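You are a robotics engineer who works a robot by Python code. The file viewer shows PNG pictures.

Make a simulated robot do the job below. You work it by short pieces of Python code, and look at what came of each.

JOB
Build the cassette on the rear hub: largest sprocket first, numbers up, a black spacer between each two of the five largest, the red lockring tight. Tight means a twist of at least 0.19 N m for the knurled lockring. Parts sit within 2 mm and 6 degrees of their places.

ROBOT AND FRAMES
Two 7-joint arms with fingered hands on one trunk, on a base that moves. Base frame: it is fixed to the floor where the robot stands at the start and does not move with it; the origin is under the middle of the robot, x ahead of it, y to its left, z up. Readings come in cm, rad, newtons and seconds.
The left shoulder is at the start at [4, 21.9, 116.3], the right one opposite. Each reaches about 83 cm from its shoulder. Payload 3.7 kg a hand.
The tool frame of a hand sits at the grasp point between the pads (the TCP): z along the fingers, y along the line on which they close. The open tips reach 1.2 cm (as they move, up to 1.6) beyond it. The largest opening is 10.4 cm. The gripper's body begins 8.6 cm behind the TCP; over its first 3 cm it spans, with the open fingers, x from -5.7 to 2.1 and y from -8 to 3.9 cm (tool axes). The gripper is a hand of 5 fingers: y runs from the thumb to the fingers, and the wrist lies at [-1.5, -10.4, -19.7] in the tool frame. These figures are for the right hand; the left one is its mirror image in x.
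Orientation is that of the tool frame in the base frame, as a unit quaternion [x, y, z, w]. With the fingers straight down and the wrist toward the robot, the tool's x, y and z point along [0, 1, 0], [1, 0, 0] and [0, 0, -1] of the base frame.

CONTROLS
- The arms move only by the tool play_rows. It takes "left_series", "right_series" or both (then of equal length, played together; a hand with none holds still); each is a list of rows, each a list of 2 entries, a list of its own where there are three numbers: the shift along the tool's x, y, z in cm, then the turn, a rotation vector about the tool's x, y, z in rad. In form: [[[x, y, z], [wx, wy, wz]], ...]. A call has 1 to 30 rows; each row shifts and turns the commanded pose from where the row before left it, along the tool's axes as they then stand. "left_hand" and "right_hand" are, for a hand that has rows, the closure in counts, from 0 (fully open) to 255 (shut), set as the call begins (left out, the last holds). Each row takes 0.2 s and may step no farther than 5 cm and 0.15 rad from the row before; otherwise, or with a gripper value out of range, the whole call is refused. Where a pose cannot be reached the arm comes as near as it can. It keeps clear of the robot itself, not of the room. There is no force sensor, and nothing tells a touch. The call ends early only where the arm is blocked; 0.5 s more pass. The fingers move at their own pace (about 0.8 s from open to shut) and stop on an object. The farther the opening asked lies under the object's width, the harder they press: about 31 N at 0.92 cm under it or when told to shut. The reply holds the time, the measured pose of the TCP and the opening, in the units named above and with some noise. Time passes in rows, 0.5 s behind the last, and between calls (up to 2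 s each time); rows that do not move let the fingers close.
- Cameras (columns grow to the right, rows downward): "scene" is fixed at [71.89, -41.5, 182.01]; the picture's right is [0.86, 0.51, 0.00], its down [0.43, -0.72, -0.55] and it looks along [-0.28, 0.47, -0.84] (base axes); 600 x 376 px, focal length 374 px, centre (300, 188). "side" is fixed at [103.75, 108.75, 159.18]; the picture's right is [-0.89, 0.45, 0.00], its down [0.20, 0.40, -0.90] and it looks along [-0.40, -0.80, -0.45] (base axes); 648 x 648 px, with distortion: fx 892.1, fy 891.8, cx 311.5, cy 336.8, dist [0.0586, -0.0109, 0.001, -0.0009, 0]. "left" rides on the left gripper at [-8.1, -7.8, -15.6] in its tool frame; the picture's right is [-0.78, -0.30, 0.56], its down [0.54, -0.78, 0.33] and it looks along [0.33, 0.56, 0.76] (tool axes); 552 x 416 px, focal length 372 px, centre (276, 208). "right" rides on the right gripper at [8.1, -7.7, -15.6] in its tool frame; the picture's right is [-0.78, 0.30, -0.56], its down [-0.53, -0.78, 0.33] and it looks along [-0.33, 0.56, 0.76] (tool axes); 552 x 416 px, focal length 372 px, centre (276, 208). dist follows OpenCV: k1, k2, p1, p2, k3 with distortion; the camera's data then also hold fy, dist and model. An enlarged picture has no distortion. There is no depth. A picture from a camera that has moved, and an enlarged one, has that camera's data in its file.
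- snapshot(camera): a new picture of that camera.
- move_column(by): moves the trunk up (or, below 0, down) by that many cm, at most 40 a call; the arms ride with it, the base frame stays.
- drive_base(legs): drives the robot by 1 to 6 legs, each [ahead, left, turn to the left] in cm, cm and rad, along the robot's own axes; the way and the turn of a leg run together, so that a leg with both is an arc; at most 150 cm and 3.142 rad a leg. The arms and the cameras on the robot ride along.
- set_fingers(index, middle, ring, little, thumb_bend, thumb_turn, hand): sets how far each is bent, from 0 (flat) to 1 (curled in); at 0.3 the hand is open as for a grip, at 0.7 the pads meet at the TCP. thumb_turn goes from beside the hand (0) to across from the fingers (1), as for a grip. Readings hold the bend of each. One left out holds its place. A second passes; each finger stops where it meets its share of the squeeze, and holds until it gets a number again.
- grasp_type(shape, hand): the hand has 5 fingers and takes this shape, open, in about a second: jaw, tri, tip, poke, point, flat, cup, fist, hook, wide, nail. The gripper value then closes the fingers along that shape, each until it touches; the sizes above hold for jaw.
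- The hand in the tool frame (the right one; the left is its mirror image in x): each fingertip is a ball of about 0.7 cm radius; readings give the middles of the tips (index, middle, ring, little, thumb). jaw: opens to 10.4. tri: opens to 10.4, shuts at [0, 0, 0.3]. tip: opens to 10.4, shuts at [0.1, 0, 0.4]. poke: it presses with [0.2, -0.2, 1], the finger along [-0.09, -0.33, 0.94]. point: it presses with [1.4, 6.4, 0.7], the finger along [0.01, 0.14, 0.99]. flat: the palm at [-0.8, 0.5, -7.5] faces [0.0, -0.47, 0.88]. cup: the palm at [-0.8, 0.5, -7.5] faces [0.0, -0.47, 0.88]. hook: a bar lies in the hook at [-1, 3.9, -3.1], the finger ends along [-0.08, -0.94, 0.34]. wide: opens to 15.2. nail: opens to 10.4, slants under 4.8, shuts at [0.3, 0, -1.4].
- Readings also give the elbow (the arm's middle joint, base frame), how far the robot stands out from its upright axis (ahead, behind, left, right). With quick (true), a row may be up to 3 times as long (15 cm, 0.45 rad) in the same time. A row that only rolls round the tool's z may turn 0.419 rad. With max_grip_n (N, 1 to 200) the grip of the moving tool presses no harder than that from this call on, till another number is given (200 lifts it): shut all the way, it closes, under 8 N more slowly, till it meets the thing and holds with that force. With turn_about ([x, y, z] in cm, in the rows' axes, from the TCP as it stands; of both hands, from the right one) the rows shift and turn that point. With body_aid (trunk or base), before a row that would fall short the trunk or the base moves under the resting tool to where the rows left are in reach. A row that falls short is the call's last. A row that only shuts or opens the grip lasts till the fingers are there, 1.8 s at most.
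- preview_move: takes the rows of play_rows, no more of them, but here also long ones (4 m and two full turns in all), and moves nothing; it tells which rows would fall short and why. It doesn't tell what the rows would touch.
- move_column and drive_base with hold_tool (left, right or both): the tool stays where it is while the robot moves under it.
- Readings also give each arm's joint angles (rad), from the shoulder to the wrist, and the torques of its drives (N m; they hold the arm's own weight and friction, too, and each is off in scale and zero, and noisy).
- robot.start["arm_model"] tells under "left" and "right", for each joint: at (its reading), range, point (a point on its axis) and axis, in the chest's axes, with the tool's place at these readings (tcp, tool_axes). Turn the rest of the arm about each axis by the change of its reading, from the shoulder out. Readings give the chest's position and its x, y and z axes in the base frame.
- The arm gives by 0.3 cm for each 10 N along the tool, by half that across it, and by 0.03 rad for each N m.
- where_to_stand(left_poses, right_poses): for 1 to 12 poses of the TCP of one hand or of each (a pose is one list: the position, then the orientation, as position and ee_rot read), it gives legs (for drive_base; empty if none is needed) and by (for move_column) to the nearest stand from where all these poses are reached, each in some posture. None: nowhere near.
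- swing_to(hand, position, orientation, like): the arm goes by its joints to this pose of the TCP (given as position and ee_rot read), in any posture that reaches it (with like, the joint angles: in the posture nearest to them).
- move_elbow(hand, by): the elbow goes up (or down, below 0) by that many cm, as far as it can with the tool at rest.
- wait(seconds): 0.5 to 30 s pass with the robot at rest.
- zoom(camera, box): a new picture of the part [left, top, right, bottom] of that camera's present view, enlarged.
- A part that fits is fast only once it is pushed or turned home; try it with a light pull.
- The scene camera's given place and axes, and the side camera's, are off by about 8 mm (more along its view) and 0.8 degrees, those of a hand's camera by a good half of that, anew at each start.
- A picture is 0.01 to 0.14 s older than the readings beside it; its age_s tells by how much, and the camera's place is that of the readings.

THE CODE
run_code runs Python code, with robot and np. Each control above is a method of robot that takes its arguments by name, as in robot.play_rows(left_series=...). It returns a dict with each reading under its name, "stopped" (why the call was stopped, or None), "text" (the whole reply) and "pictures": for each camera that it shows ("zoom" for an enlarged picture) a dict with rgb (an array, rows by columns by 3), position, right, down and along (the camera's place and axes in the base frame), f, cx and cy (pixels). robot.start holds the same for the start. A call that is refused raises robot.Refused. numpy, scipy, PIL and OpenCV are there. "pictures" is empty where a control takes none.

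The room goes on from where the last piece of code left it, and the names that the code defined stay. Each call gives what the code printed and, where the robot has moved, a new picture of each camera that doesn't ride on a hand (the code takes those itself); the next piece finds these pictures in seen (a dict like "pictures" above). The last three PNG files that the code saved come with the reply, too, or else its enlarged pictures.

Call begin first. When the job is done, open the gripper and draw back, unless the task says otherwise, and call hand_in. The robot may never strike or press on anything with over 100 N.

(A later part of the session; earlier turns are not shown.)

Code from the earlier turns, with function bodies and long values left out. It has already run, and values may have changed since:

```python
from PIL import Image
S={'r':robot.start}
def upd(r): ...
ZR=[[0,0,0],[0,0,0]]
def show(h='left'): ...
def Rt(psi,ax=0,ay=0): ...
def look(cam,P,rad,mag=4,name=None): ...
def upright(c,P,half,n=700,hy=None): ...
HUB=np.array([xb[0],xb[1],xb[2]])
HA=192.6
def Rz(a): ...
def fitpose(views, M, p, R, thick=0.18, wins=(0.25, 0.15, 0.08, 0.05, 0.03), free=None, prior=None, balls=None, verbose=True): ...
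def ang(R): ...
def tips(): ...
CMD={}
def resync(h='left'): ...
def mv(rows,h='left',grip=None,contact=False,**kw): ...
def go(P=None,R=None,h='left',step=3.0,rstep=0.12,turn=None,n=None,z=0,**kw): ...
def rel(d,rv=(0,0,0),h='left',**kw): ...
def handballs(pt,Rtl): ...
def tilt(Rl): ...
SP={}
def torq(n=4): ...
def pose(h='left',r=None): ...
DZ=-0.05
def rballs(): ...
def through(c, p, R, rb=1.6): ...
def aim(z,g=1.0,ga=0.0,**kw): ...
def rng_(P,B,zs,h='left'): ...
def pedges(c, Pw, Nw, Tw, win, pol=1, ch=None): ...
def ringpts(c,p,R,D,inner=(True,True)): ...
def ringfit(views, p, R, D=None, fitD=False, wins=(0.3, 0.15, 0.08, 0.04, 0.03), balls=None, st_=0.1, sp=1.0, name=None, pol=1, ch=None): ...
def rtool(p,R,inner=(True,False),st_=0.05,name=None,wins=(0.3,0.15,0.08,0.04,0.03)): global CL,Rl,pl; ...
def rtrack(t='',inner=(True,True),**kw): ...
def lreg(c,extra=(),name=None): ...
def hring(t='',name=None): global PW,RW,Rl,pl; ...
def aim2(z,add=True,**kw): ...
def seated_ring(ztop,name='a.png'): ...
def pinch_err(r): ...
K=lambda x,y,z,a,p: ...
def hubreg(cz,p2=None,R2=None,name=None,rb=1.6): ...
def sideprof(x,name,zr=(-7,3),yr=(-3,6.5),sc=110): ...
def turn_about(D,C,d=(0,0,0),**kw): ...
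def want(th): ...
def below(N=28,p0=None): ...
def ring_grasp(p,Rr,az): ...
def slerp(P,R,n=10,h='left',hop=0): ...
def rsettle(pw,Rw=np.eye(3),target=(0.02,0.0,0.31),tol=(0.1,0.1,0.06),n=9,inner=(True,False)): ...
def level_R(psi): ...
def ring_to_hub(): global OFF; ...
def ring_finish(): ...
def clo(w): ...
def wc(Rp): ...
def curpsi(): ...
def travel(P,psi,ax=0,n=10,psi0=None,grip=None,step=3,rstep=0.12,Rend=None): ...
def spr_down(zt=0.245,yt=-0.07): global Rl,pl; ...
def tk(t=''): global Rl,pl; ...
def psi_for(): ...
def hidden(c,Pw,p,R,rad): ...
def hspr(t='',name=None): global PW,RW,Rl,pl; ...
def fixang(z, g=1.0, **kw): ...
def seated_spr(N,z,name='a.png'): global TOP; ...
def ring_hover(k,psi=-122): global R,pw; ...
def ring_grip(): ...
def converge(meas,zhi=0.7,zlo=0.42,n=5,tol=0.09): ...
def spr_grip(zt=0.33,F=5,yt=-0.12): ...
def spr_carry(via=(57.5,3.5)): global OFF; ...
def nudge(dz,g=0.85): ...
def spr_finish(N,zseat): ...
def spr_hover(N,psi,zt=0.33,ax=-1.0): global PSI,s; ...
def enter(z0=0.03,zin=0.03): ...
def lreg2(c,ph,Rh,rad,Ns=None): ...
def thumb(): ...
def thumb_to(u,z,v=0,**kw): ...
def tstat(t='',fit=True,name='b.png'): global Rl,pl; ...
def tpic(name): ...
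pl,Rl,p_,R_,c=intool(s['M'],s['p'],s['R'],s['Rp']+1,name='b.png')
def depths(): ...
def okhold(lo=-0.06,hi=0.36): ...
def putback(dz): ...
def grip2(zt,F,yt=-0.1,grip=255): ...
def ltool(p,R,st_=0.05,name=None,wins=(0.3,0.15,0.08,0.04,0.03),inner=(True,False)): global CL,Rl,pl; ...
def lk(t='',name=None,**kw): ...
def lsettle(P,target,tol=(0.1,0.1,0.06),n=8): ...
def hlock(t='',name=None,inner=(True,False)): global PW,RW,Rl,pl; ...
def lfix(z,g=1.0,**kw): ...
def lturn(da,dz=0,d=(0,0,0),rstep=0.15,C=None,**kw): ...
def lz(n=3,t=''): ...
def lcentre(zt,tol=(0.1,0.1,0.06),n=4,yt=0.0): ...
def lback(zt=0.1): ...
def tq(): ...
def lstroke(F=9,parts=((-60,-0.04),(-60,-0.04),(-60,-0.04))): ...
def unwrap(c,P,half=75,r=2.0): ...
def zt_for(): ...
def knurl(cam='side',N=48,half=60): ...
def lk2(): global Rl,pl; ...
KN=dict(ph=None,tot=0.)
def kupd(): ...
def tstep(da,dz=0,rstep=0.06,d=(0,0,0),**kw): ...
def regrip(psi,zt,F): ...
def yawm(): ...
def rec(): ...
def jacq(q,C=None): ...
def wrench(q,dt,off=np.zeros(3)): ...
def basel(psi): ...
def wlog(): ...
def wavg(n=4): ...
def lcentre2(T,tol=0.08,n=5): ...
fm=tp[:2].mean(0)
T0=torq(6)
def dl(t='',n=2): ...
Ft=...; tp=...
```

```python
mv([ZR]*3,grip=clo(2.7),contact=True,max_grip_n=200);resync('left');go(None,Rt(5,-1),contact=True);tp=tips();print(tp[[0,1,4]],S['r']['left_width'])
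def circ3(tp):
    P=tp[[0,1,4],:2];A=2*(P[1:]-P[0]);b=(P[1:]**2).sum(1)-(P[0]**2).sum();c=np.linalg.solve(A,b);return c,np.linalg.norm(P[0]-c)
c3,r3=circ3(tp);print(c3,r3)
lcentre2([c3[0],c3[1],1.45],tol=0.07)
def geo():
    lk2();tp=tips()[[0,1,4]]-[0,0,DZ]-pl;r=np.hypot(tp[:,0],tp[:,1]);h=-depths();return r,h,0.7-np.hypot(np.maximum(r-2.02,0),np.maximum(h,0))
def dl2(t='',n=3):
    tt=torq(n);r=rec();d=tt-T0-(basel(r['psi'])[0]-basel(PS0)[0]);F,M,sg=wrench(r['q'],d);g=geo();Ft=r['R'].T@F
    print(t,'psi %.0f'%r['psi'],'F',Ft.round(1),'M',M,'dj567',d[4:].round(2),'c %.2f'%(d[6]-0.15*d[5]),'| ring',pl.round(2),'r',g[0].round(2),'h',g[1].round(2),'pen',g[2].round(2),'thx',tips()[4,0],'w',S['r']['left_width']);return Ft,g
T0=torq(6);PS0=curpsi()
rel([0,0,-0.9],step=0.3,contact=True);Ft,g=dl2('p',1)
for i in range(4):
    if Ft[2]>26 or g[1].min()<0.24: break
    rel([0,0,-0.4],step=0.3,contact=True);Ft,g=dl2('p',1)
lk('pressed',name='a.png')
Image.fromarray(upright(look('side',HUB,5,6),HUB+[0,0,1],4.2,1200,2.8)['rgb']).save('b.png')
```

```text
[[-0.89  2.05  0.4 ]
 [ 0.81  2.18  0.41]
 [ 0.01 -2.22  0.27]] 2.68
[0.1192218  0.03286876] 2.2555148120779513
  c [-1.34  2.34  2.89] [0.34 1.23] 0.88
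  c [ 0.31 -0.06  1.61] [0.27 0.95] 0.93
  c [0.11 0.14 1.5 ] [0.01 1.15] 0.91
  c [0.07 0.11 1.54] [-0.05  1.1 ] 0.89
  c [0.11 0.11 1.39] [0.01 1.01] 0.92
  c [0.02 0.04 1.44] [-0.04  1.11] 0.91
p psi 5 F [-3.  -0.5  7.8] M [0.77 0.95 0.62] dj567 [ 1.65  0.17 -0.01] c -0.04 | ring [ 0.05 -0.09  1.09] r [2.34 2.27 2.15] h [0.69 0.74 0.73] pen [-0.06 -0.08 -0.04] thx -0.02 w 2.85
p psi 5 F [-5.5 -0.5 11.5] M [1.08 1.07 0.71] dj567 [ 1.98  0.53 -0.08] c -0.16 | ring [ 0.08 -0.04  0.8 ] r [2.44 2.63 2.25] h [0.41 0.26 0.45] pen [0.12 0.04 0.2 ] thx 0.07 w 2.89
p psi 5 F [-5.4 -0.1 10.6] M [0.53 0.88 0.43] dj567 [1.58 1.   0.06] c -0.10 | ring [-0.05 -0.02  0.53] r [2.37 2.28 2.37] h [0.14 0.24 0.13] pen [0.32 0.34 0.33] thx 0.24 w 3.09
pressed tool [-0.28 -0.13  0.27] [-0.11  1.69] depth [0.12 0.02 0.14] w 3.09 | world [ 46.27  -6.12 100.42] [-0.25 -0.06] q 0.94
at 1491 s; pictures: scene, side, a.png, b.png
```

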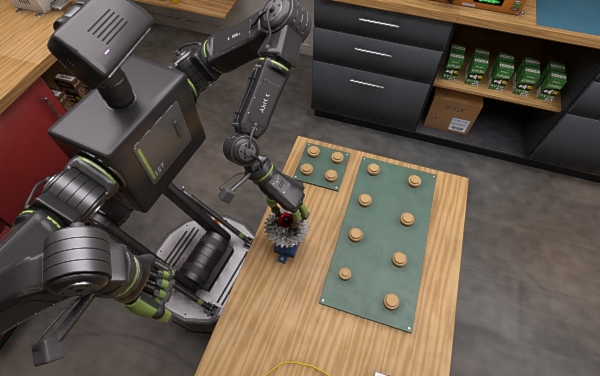

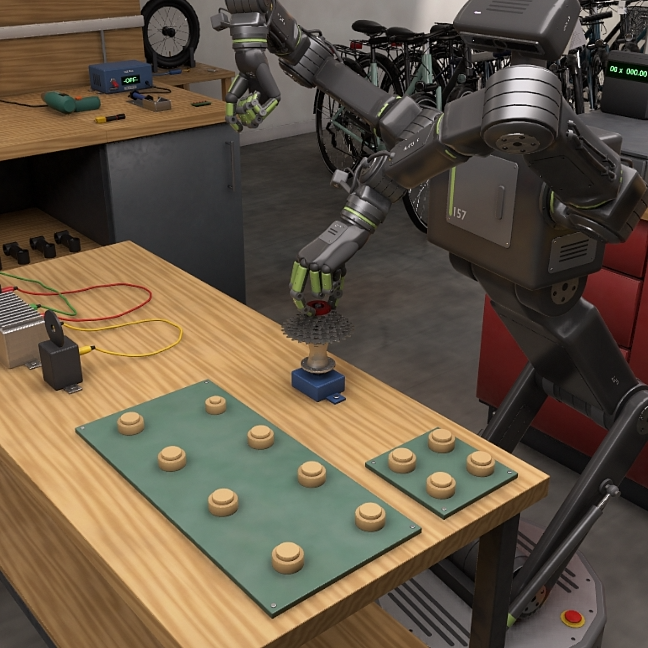

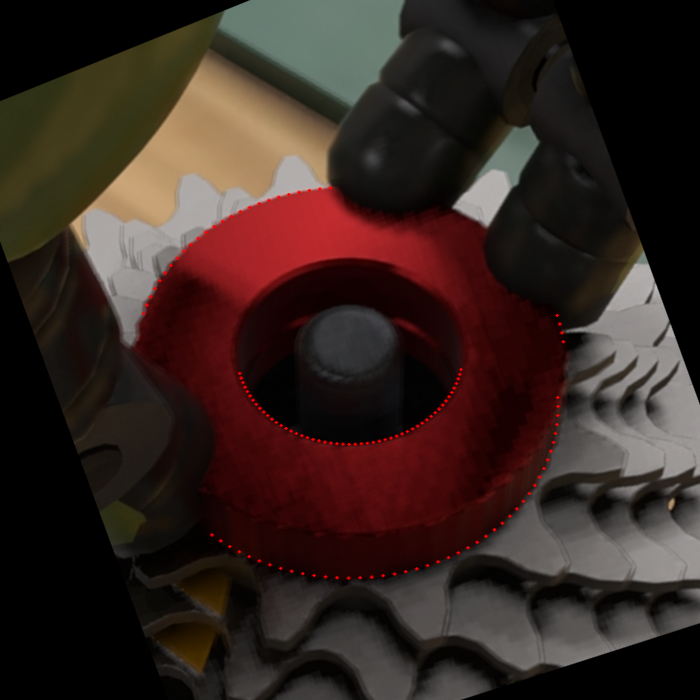

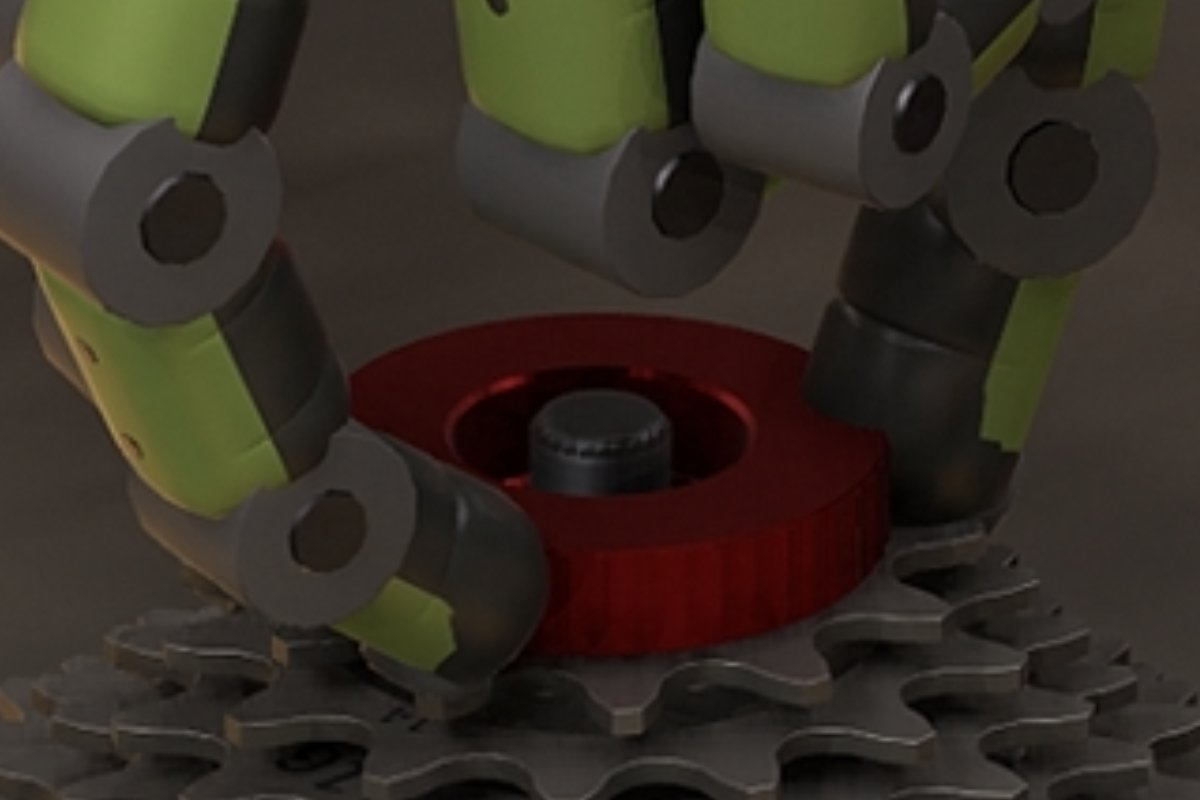

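```python
mv([ZR]*1,grip=clo(5.0),contact=True);rel([0,0,1.8],step=0.9,contact=True);resync('left');go(None,Rt(8,-1),contact=True)
lcentre2([0.12,0.0,0.66],tol=0.07);T0=torq(6);PS0=curpsi()
mv([ZR]*4,grip=255,contact=True,max_grip_n=9);dl2('9N',1)
rel([0,0,-0.3],contact=True,grip=255,max_grip_n=14);Ft,g=dl2('14N',1)
rel([0,0,-0.3],contact=True,grip=255,max_grip_n=19);Ft,g=dl2('19N',1)
if g[1].min()>0.33: rel([0,0,-0.3],contact=True);Ft,g=dl2('down',1)
Ft,g=dl2('ref',4)
if g[1].min()>0.17 and S['r']['left_width']>2.2:
    lturn(-16,0,rstep=0.145);dl2('turn1',1);dl2('  rest',3)
    if S['r']['left_width']>2.1: lturn(-16,0,rstep=0.145);dl2('turn2',1);dl2('  rest',3)
print(kupd());lk('end',name='a.png')
Image.fromarray(upright(look('side',HUB,5,6),HUB+[0,0,1],4.2,1200,2.8)['rgb']).save('b.png')
rel([0,0,1.6],contact=True,grip=clo(5.2),step=0.8);mv([ZR]*2,contact=True);dl2('off',3);lz();print(kupd())
```

```text
c [ 0.01 -0.07  1.51] [0.   1.04] 0.89
  c [ 0.1  -0.03  0.59] [0.04 0.91] 0.89
  c [0.12 0.09 0.82] [-0.    1.06] 0.91
  c [0.14 0.03 0.74] [0.12 0.97] 0.9
  c [ 0.09 -0.07  0.74] [0.1  1.04] 0.91
  c [ 0.08 -0.06  0.48] [0.04 1.05] 0.92
9N psi 8 F [-1.4  1.   5.4] M [0.39 1.04 0.19] dj567 [ 1.21  0.21 -0.17] c -0.20 | ring [ 0.18 -0.03  0.81] r [1.98 2.38 1.92] h [0.41 0.22 0.47] pen [0.29 0.27 0.23] thx 0.01 w 2.47
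14N psi 8 F [-5.1 -1.  10.6] M [1.1  1.1  0.67] dj567 [ 2.02  0.48 -0.17] c -0.24 | ring [ 0.17 -0.04  0.79] r [2.21 2.23 1.87] h [0.34 0.38 0.48] pen [0.31 0.26 0.22] thx -0.07 w 2.5
19N psi 8 F [-5.7 -0.  13.7] M [1.32 1.71 0.83] dj567 [ 2.7   0.5  -0.24] c -0.32 | ring [ 0.19 -0.04  0.79] r [2.01 2.33 1.78] h [0.34 0.41 0.57] pen [0.36 0.19 0.13] thx -0.06 w 2.49
down psi 8 F [-8.3  0.2 19.7] M [1.63 1.7  1.07] dj567 [ 3.09  0.82 -0.19] c -0.31 | ring [ 0.27 -0.04  0.76] r [2.05 2.34 1.79] h [0.32 0.31 0.54] pen [0.38 0.26 0.16] thx -0.06 w 2.48
ref psi 8 F [-7.4 -0.5 18.9] M [1.44 1.56 0.94] dj567 [ 3.03  0.86 -0.2 ] c -0.33 | ring [ 0.28 -0.06  0.72] r [2.04 2.25 1.68] h [0.47 0.39 0.5 ] pen [0.23 0.25 0.2 ] thx 0.12 w 2.51
turn1 psi -8 F [-11.5   1.3  20.7] M [1.24 1.37 0.45] dj567 [ 2.72  1.66 -0.08] c -0.33 | ring [-0.02 -0.21  0.72] r [1.96 2.24 1.42] h [0.25 0.2  0.5 ] pen [0.45 0.4  0.2 ] thx -0.38 w 2.06
  rest psi -8 F [-11.4   0.5  20.2] M [1.31 1.4  0.49] dj567 [ 2.83  1.62 -0.1 ] c -0.35 | ring [ 0.   -0.2   0.74] r [1.96 2.11 1.43] h [0.27 0.31 0.51] pen [0.43 0.38 0.19] thx -0.38 w 2.0
(np.float64(0.07055351894651318), (np.float64(-2.360113772293954), np.float64(0.24865907068992021), np.float64(-2.7815027872636295), np.float64(0.5594099370539463)))
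end tool [ 0.   -0.21  0.73] [0.38 1.61] depth [-0.24 -0.29 -0.51] w 2.0 | world [ 46.12  -6.14 100.44] [-0.38  0.37] q 0.95
off psi -8 F [-0.2  0.6  0.9] M [-0.   -0.12  0.  ] dj567 [-0.13 -0.01 -0.  ] c 0.00 | ring [ 0.28 -0.05  1.17] r [3.47 3.44 3.42] h [0.74 0.71 0.76] pen [-0.93 -0.89 -0.89] thx 0.03 w 5.3
 LZ 0.7452 [0.745 0.745 0.745] n 164
(np.float64(0.12166570763682616), (np.float64(-2.518087626623983), np.float64(0.22471908489325318), np.float64(-2.888698000294646), np.float64(0.5396350827301681)))
at 1513 s; pictures: scene, side, a.png, b.png
```

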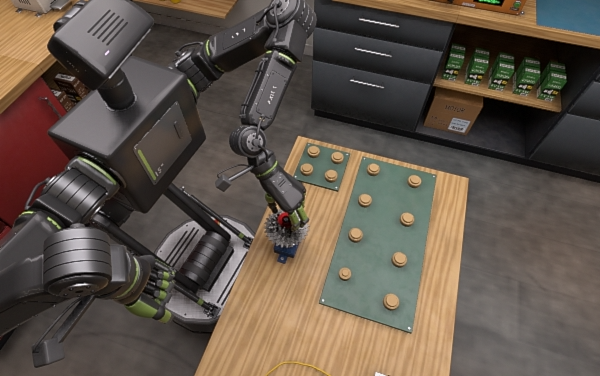

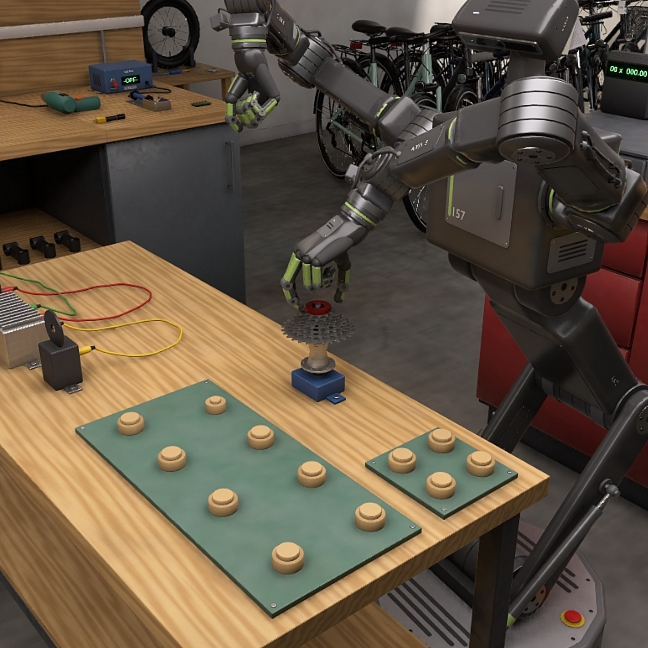

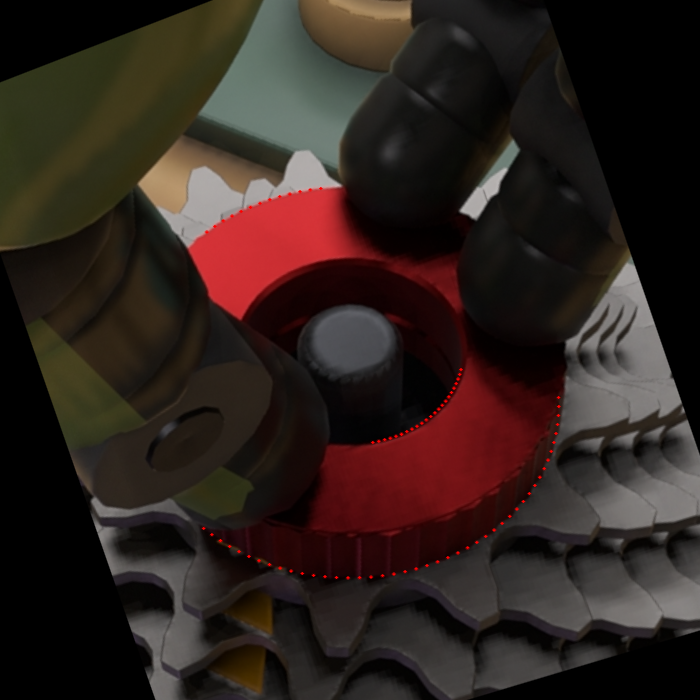

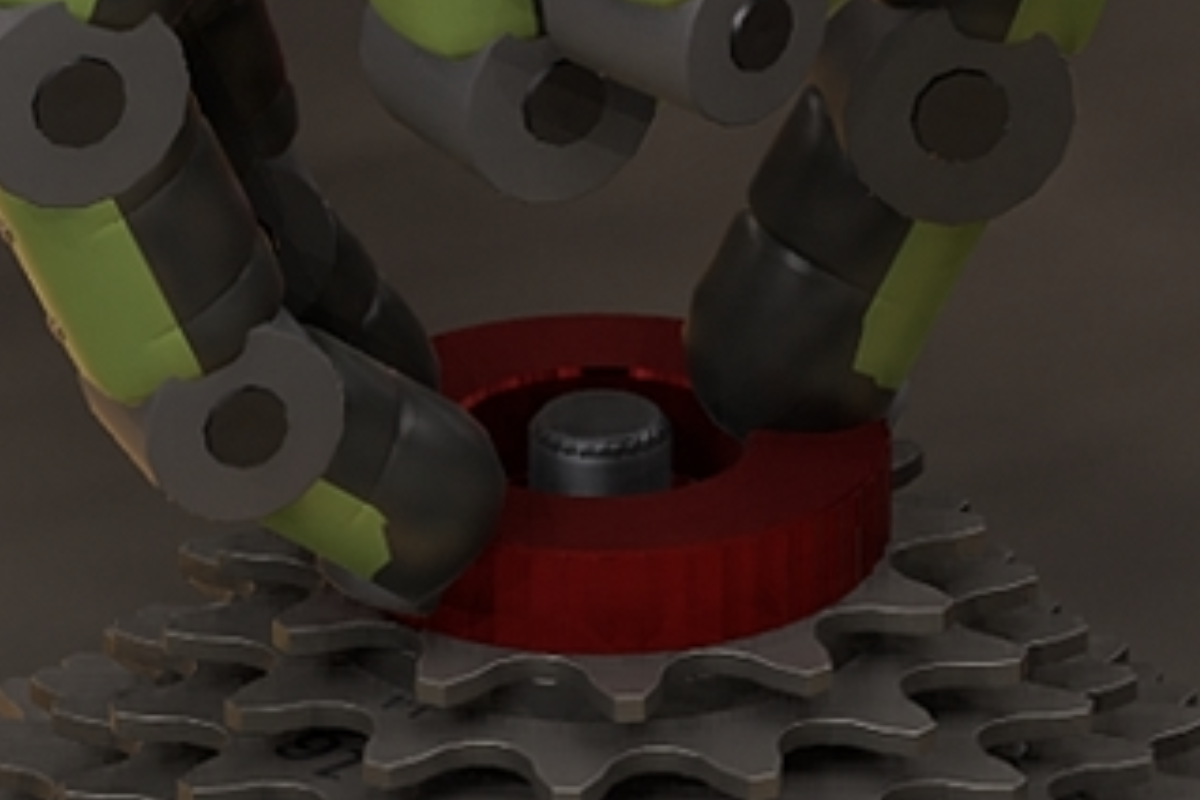

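```python
resync('left');rel([0,0,0.4],contact=True);go(None,Rt(10,-1),contact=True)
lcentre2([0.12,0.02,0.56],tol=0.07);T0=torq(6);PS0=curpsi()
def dl3(t='',n=3):
    tt=torq(n);r=rec();g=geo();e=r['R'].T@(r['p']-CMD['left'][0])
    print(t,'psi %.0f'%r['psi'],'dj7 %.2f'%(tt[6]-T0[6]),'give',(e-E0).round(2),'| ring',pl.round(2),'r',g[0].round(2),'h',g[1].round(2),'tipx',tips()[[0,1,4],0],'w',S['r']['left_width']);return g
E0=pose()[1].T@(pose()[0]-CMD['left'][0])
mv([ZR]*4,grip=255,contact=True,max_grip_n=8);dl3('8N',1)
rel([0,0,-0.5],contact=True,grip=255,max_grip_n=15);mv([ZR]*2,contact=True);dl3('15N',1)
rel([0,0,-0.3],contact=True);g=dl3('ref',5)
if g[1].min()>0.15:
  for da,dx in((-9,0),(-9,0),(-6,-0.3),(-6,-0.3),(-6,-0.2)):
    if S['r']['left_width']<1.9 or pl[0]>0.45: break
    lturn(da,0,rstep=0.145,d=CMD['left'][1]@np.array([dx,0,0]));dl3('turn dx%.1f'%dx,3)
print(kupd());lk('end',name='a.png')
rel([0,0,1.6],contact=True,grip=clo(5.2),step=0.8);mv([ZR]*2,contact=True);dl3('off',3);lz();print(kupd())
```

```text
c [ 0.21 -0.06  1.66] [-0.23  0.94] 0.88
  c [0.19 0.   0.65] [-0.11  0.87] 0.88
  c [0.08 0.08 0.71] [-0.14  0.94] 0.89
  c [0.13 0.04 0.42] [-0.09  0.88] 0.9
  c [0.15 0.02 0.58] [-0.06  0.94] 0.85
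8N psi 10 dj7 -0.07 give [-0.09 -0.05 -0.02] | ring [0.13 0.02 0.63] r [2.39 2.35 2.26] h [0.12 0.31 0.35] tipx [-0.74  0.87 -0.09] w 3.19
15N psi 10 dj7 -0.21 give [-0.13 -0.04 -0.47] | ring [ 0.22 -0.    0.56] r [2.34 2.26 2.12] h [0.12 0.14 0.24] tipx [-0.89  0.91 -0.12] w 3.04
ref psi 10 dj7 -0.18 give [-0.13  0.05 -0.73] | ring [ 0.29 -0.05  0.55] r [2.42 2.29 2.09] h [0.11 0.13 0.26] tipx [-0.89  0.91 -0.11] w 3.01
(np.float64(6.535147806198432), (np.float64(-2.0462983091141353), np.float64(0.24174149243945348), np.float64(-1.8197262695326095), np.float64(0.45422784766253577)))
end tool [ 0.29 -0.04  0.56] [-0.39  0.83] depth [-0.11 -0.13 -0.28] w 3.01 | world [ 46.09  -6.12 100.38] [-0.45 -0.02] q 0.95
off psi 10 dj7 -0.01 give [-0.1  -0.06  0.16] | ring [ 0.15 -0.01  1.28] r [3.49 3.42 3.36] h [0.89 0.89 0.88] tipx [-0.95  0.87 -0.04] w 5.11
 LZ 0.7453 [0.745 0.745 0.745] n 143
(np.float64(0.8156395295431562), (np.float64(-2.2684023915230376), np.float64(0.2549968946742141), np.float64(-2.775724431270548), np.float64(0.5420267581085765)))
at 1530 s; pictures: scene, side, a.png
```

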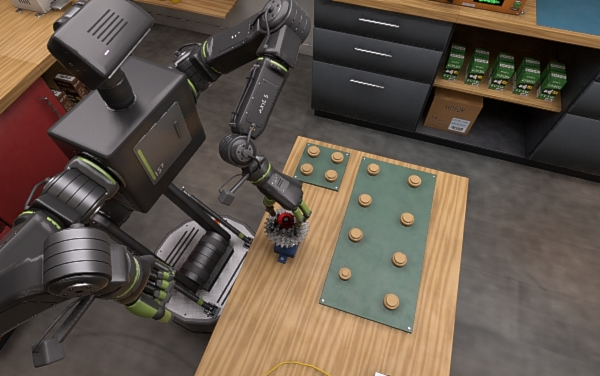

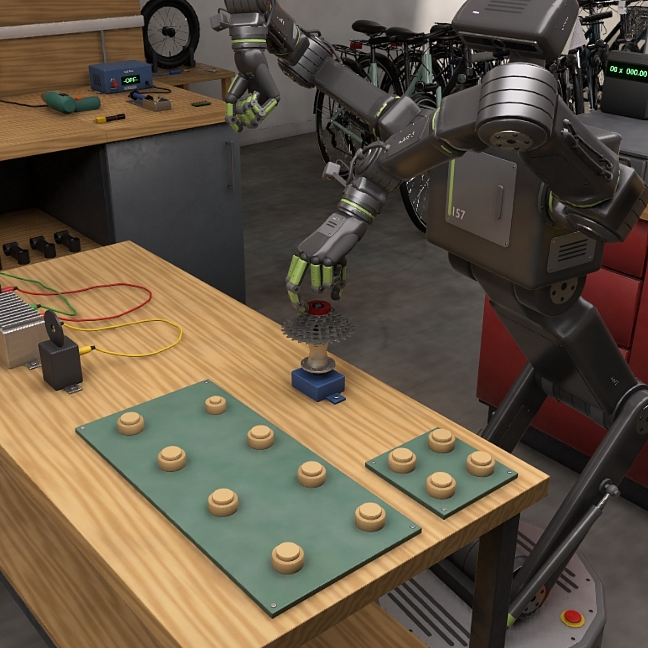

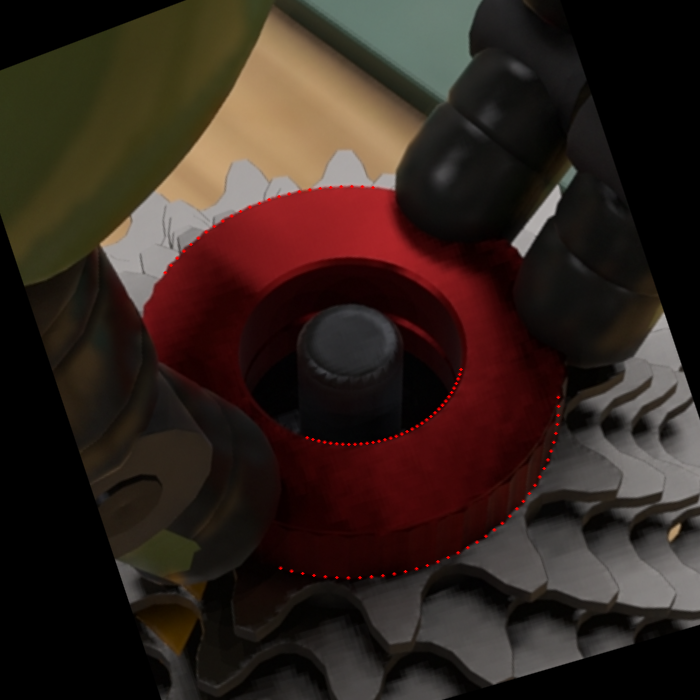

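```python
resync('left');go(None,Rt(10,-1),contact=True)
lcentre2([0.1,0.02,0.72],tol=0.08);T0=torq(6);PS0=curpsi()
E0=pose()[1].T@(pose()[0]-CMD['left'][0])
mv([ZR]*4,grip=255,contact=True,max_grip_n=8);g=dl3('8N',1)
rel([0,0,-0.45],contact=True,grip=255,max_grip_n=14);mv([ZR]*2,contact=True);g=dl3('14N',1)
if g[1].min()>0.28: rel([0,0,-0.35],contact=True)
g=dl3('ref',5)
if g[1].min()>0.16:
  for da,dx in((-9,0),(-9,0),(-6,-0.3),(-6,-0.3),(-6,-0.2)):
    if S['r']['left_width']<1.9 or pl[0]>0.45: break
    lturn(da,0,rstep=0.145,d=CMD['left'][1]@np.array([dx,0,0]));dl3('turn dx%.1f'%dx,3)
print(kupd());lk('end',name='a.png')
rel([0,0,1.6],contact=True,grip=clo(5.2),step=0.8);mv([ZR]*2,contact=True);dl3('off',3);lz();print(kupd())
```

```text
c [0.15 0.01 1.28] [-0.11  0.91] 0.88
  c [-0.    0.05  0.98] [-0.12  0.93] 0.9
  c [0.05 0.08 0.75] [-0.04  0.87] 0.88
8N psi 10 dj7 -0.07 give [ 0.08  0.11 -0.13] | ring [0.12 0.03 0.84] r [2.26 2.26 2.2 ] h [0.52 0.5  0.39] tipx [-0.87  0.77  0.01] w 3.08
14N psi 10 dj7 -0.09 give [-0.05  0.26 -0.41] | ring [ 0.17 -0.03  0.72] r [2.28 2.36 2.15] h [0.41 0.46 0.27] tipx [-0.93  0.87  0.01] w 3.11
ref psi 10 dj7 -0.08 give [-0.09  0.16 -0.25] | ring [ 0.17 -0.04  0.59] r [2.29 2.37 2.08] h [0.27 0.32 0.26] tipx [-0.93  0.87  0.07] w 3.11
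turn dx0.0 psi 1 dj7 -0.16 give [-0.07  0.18 -0.5 ] | ring [0.23 0.05 0.68] r [2.24 2.34 1.98] h [0.28 0.28 0.39] tipx [-0.94  0.87 -0.12] w 3.07
turn dx0.0 psi -8 dj7 -0.07 give [ 0.06  0.19 -0.63] | ring [ 0.05 -0.08  0.78] r [2.08 2.32 1.67] h [0.49 0.37 0.51] tipx [-0.83  0.94 -0.27] w 2.54
turn dx-0.3 psi -14 dj7 -0.14 give [ 0.34  0.27 -0.53] | ring [-0.05 -0.11  0.76] r [2.08 2.23 1.69] h [0.35 0.34 0.53] tipx [-0.73  0.99 -0.47] w 2.41
turn dx-0.3 psi -20 dj7 0.06 give [ 0.75  0.09 -0.57] | ring [ 0.03 -0.18  0.78] r [2.04 2.38 1.57] h [0.41 0.38 0.47] tipx [-0.77  1.07 -0.52] w 2.34
turn dx-0.2 psi -26 dj7 0.15 give [ 0.99 -0.01 -0.6 ] | ring [-0.03 -0.18  0.8 ] r [1.94 2.26 1.66] h [0.36 0.49 0.55] tipx [-0.98  1.16 -0.64] w 2.09
(np.float64(0.19988206848518608), (np.float64(-2.5969570387844807), np.float64(0.300221339676317), np.float64(-2.977449834959288), np.float64(0.5280960377131433)))
end tool [-0.02 -0.17  0.82] [0.37 0.88] depth [-0.37 -0.5  -0.58] w 2.09 | world [ 46.19  -6.11 100.35] [-0.3   0.22] q 0.93
off psi -26 dj7 -0.01 give [ 0.01 -0.06  0.14] | ring [ 0.88 -0.12  1.61] r [3.81 3.38 3.33] h [1.2  1.19 1.27] tipx [-0.9   1.02  0.12] w 5.21
 LZ 0.7462 [0.746 0.746 0.746] n 169
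(np.float64(-0.16291028510986783), (np.float64(-2.2228106514079475), np.float64(0.29577410975365964), np.float64(-2.8810312047371305), np.float64(0.5176184271544958)))
at 1550 s; pictures: scene, side, a.png
```

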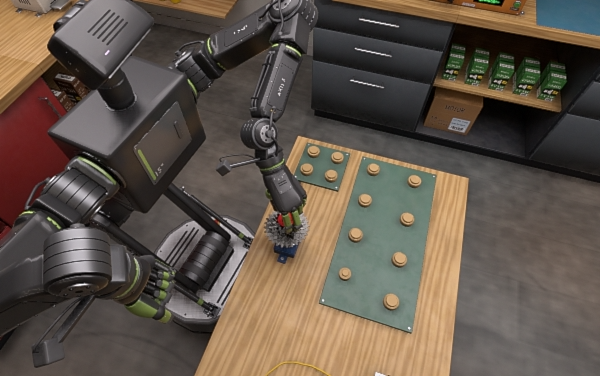

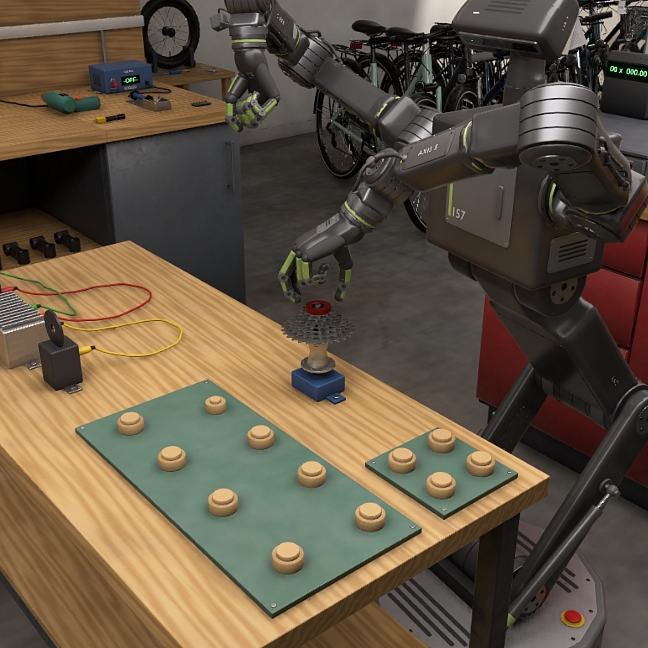

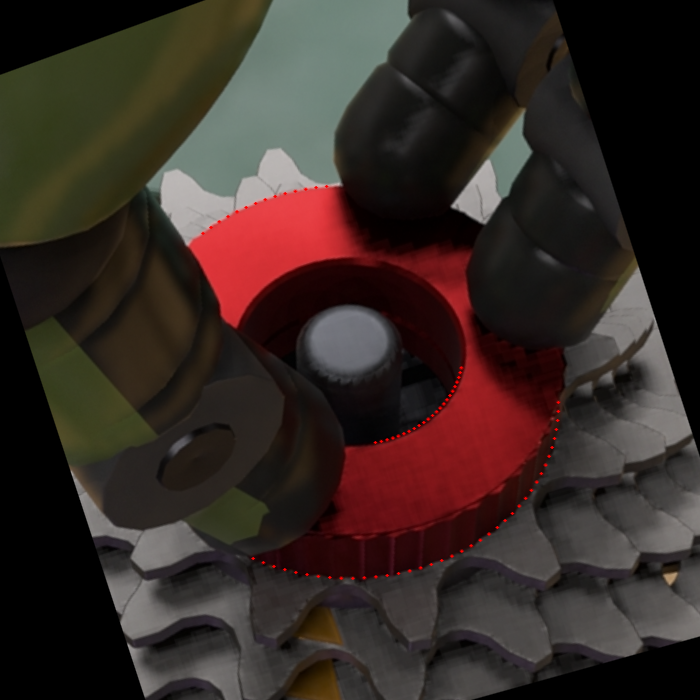

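```python
resync('left');rel([0,0,6],step=1.5)
c=look('left',HUB+[0,0,-1],7,3);Image.fromarray(c['rgb']).save('b.png')
rel([0,0,7],step=2.5,grip=0)
travel([40,20,116],-20,0);show()
upd(robot.grasp_type(shape='jaw',hand='right'));print(S['r']['right_width'],S['r']['right_position'],S['r']['left_width'])
upd(robot.wait(seconds=3))
lz(t='final');print(knurl('side'))
cs=look('side',HUB+[0,0,-1.5],7,6)
v=(cs['position']-HUB)[:2];v/=np.linalg.norm(v)
for N,z in((28,-3.096),(24,-2.596),(21,-2.096),(18,-1.596),(16,-1.096),(14,-0.596),(12,-0.096)):
    t=SP[N];M=t['M'];Pw=M[0]@Rz(HA).T;k=(Pw[:,:2]@v>0.3)&(np.hypot(Pw[:,0],Pw[:,1])>t['Rp']-0.42);M=tuple(m[k] for m in M)
    p2,R2,_=fitpose([(cs,'both',[0,1],0)],M,HUB+[0,0,z],Rz(HA),wins=(0.1,0.05,0.03),prior=np.array([.02,.02,.3,.01,.01,.03]),balls=handballs(*pose()),verbose=False)
    print(N,(p2-HUB).round(3),tilt(R2),'%.2f'%(ang(R2)%360-HA))
Image.fromarray(upright(cs,HUB+[0,0,-1.7],6.5,1200,4.2)['rgb']).save('a.png')
Image.fromarray(look('scene',HUB+[0,0,-1.5],8,6)['rgb']).save('c.png')
```

```text
left p [ 40.    20.12 116.13] yaw -20.36 z [ 0.0033  0.0023 -1.    ] w 9.72 q [ 2.53  1.3  -1.93  2.11  1.83 -1.33  0.4 ] elb [ 10.  43. 124.]
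9.35 [47.23, -37.82, 120.93] 9.72
final LZ 0.7490 [0.749 0.749 0.749] n 168
(np.float64(-2.2444456275650553), np.float64(0.2717887884521097))
28 [ 5.000e-03 -1.000e-03 -3.106e+00] [0.07 0.16] -0.48
24 [-0.007  0.004 -2.59 ] [-0.01  0.17] -0.23
21 [ 0.000e+00  1.000e-03 -2.085e+00] [0.02 0.15] -0.51
18 [-1.000e-03  1.000e-03 -1.586e+00] [0.02 0.18] -0.49
16 [ 1.000e-03 -0.000e+00 -1.092e+00] [0.01 0.15] -0.52
14 [-0.     0.001 -0.571] [0.06 0.07] -0.32
12 [-0.001  0.001 -0.065] [0.03 0.03] -0.27
at 1563 s; pictures: scene, side, b.png, a.png, c.png
```

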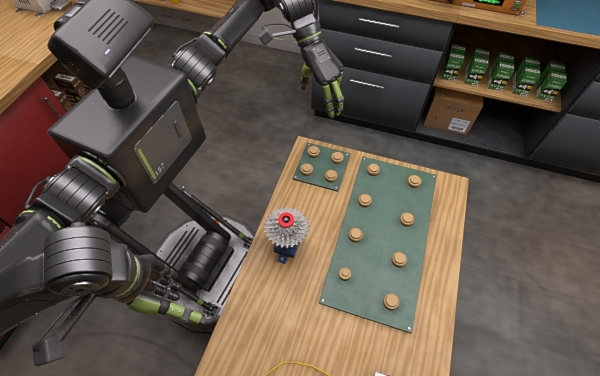

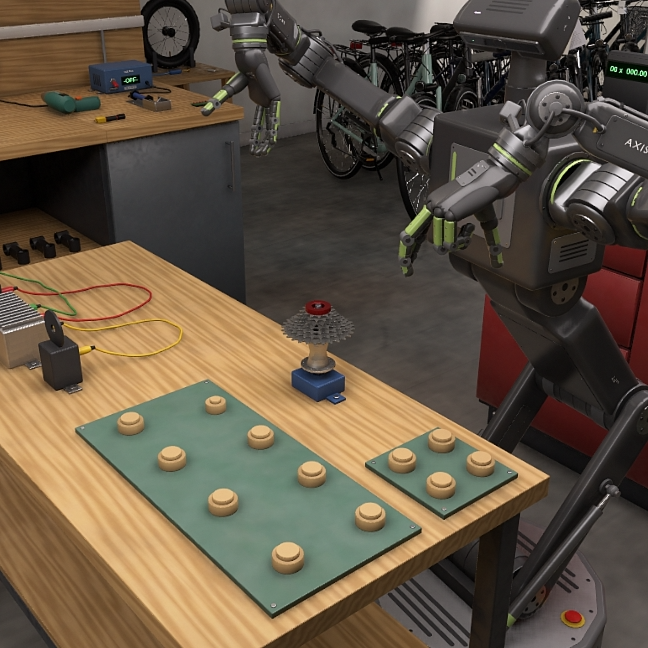

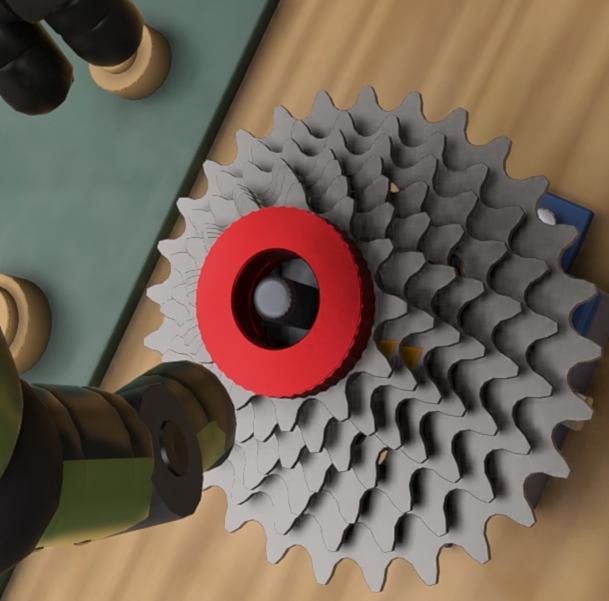

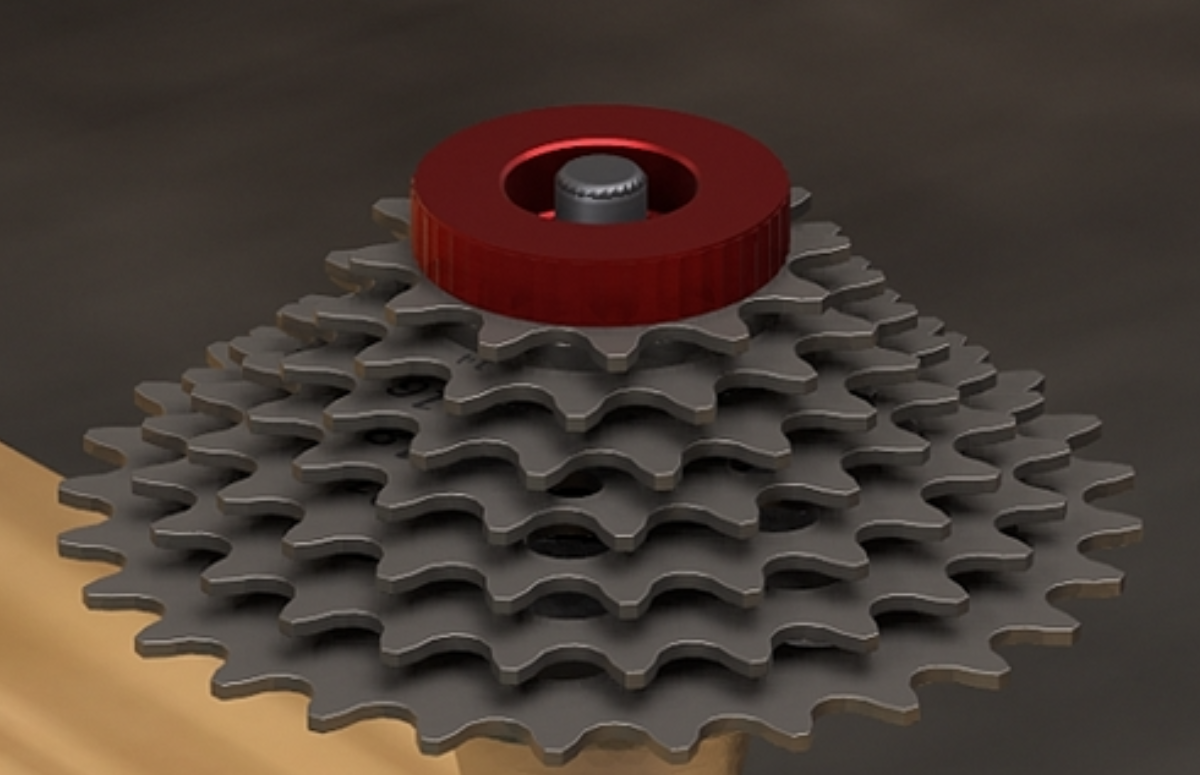

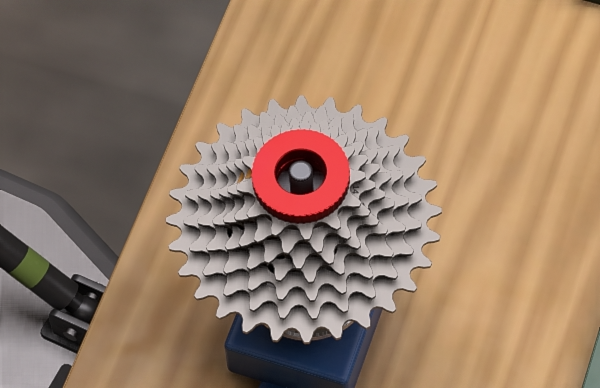

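Request:
hand_in()

```text
Handed in.
```

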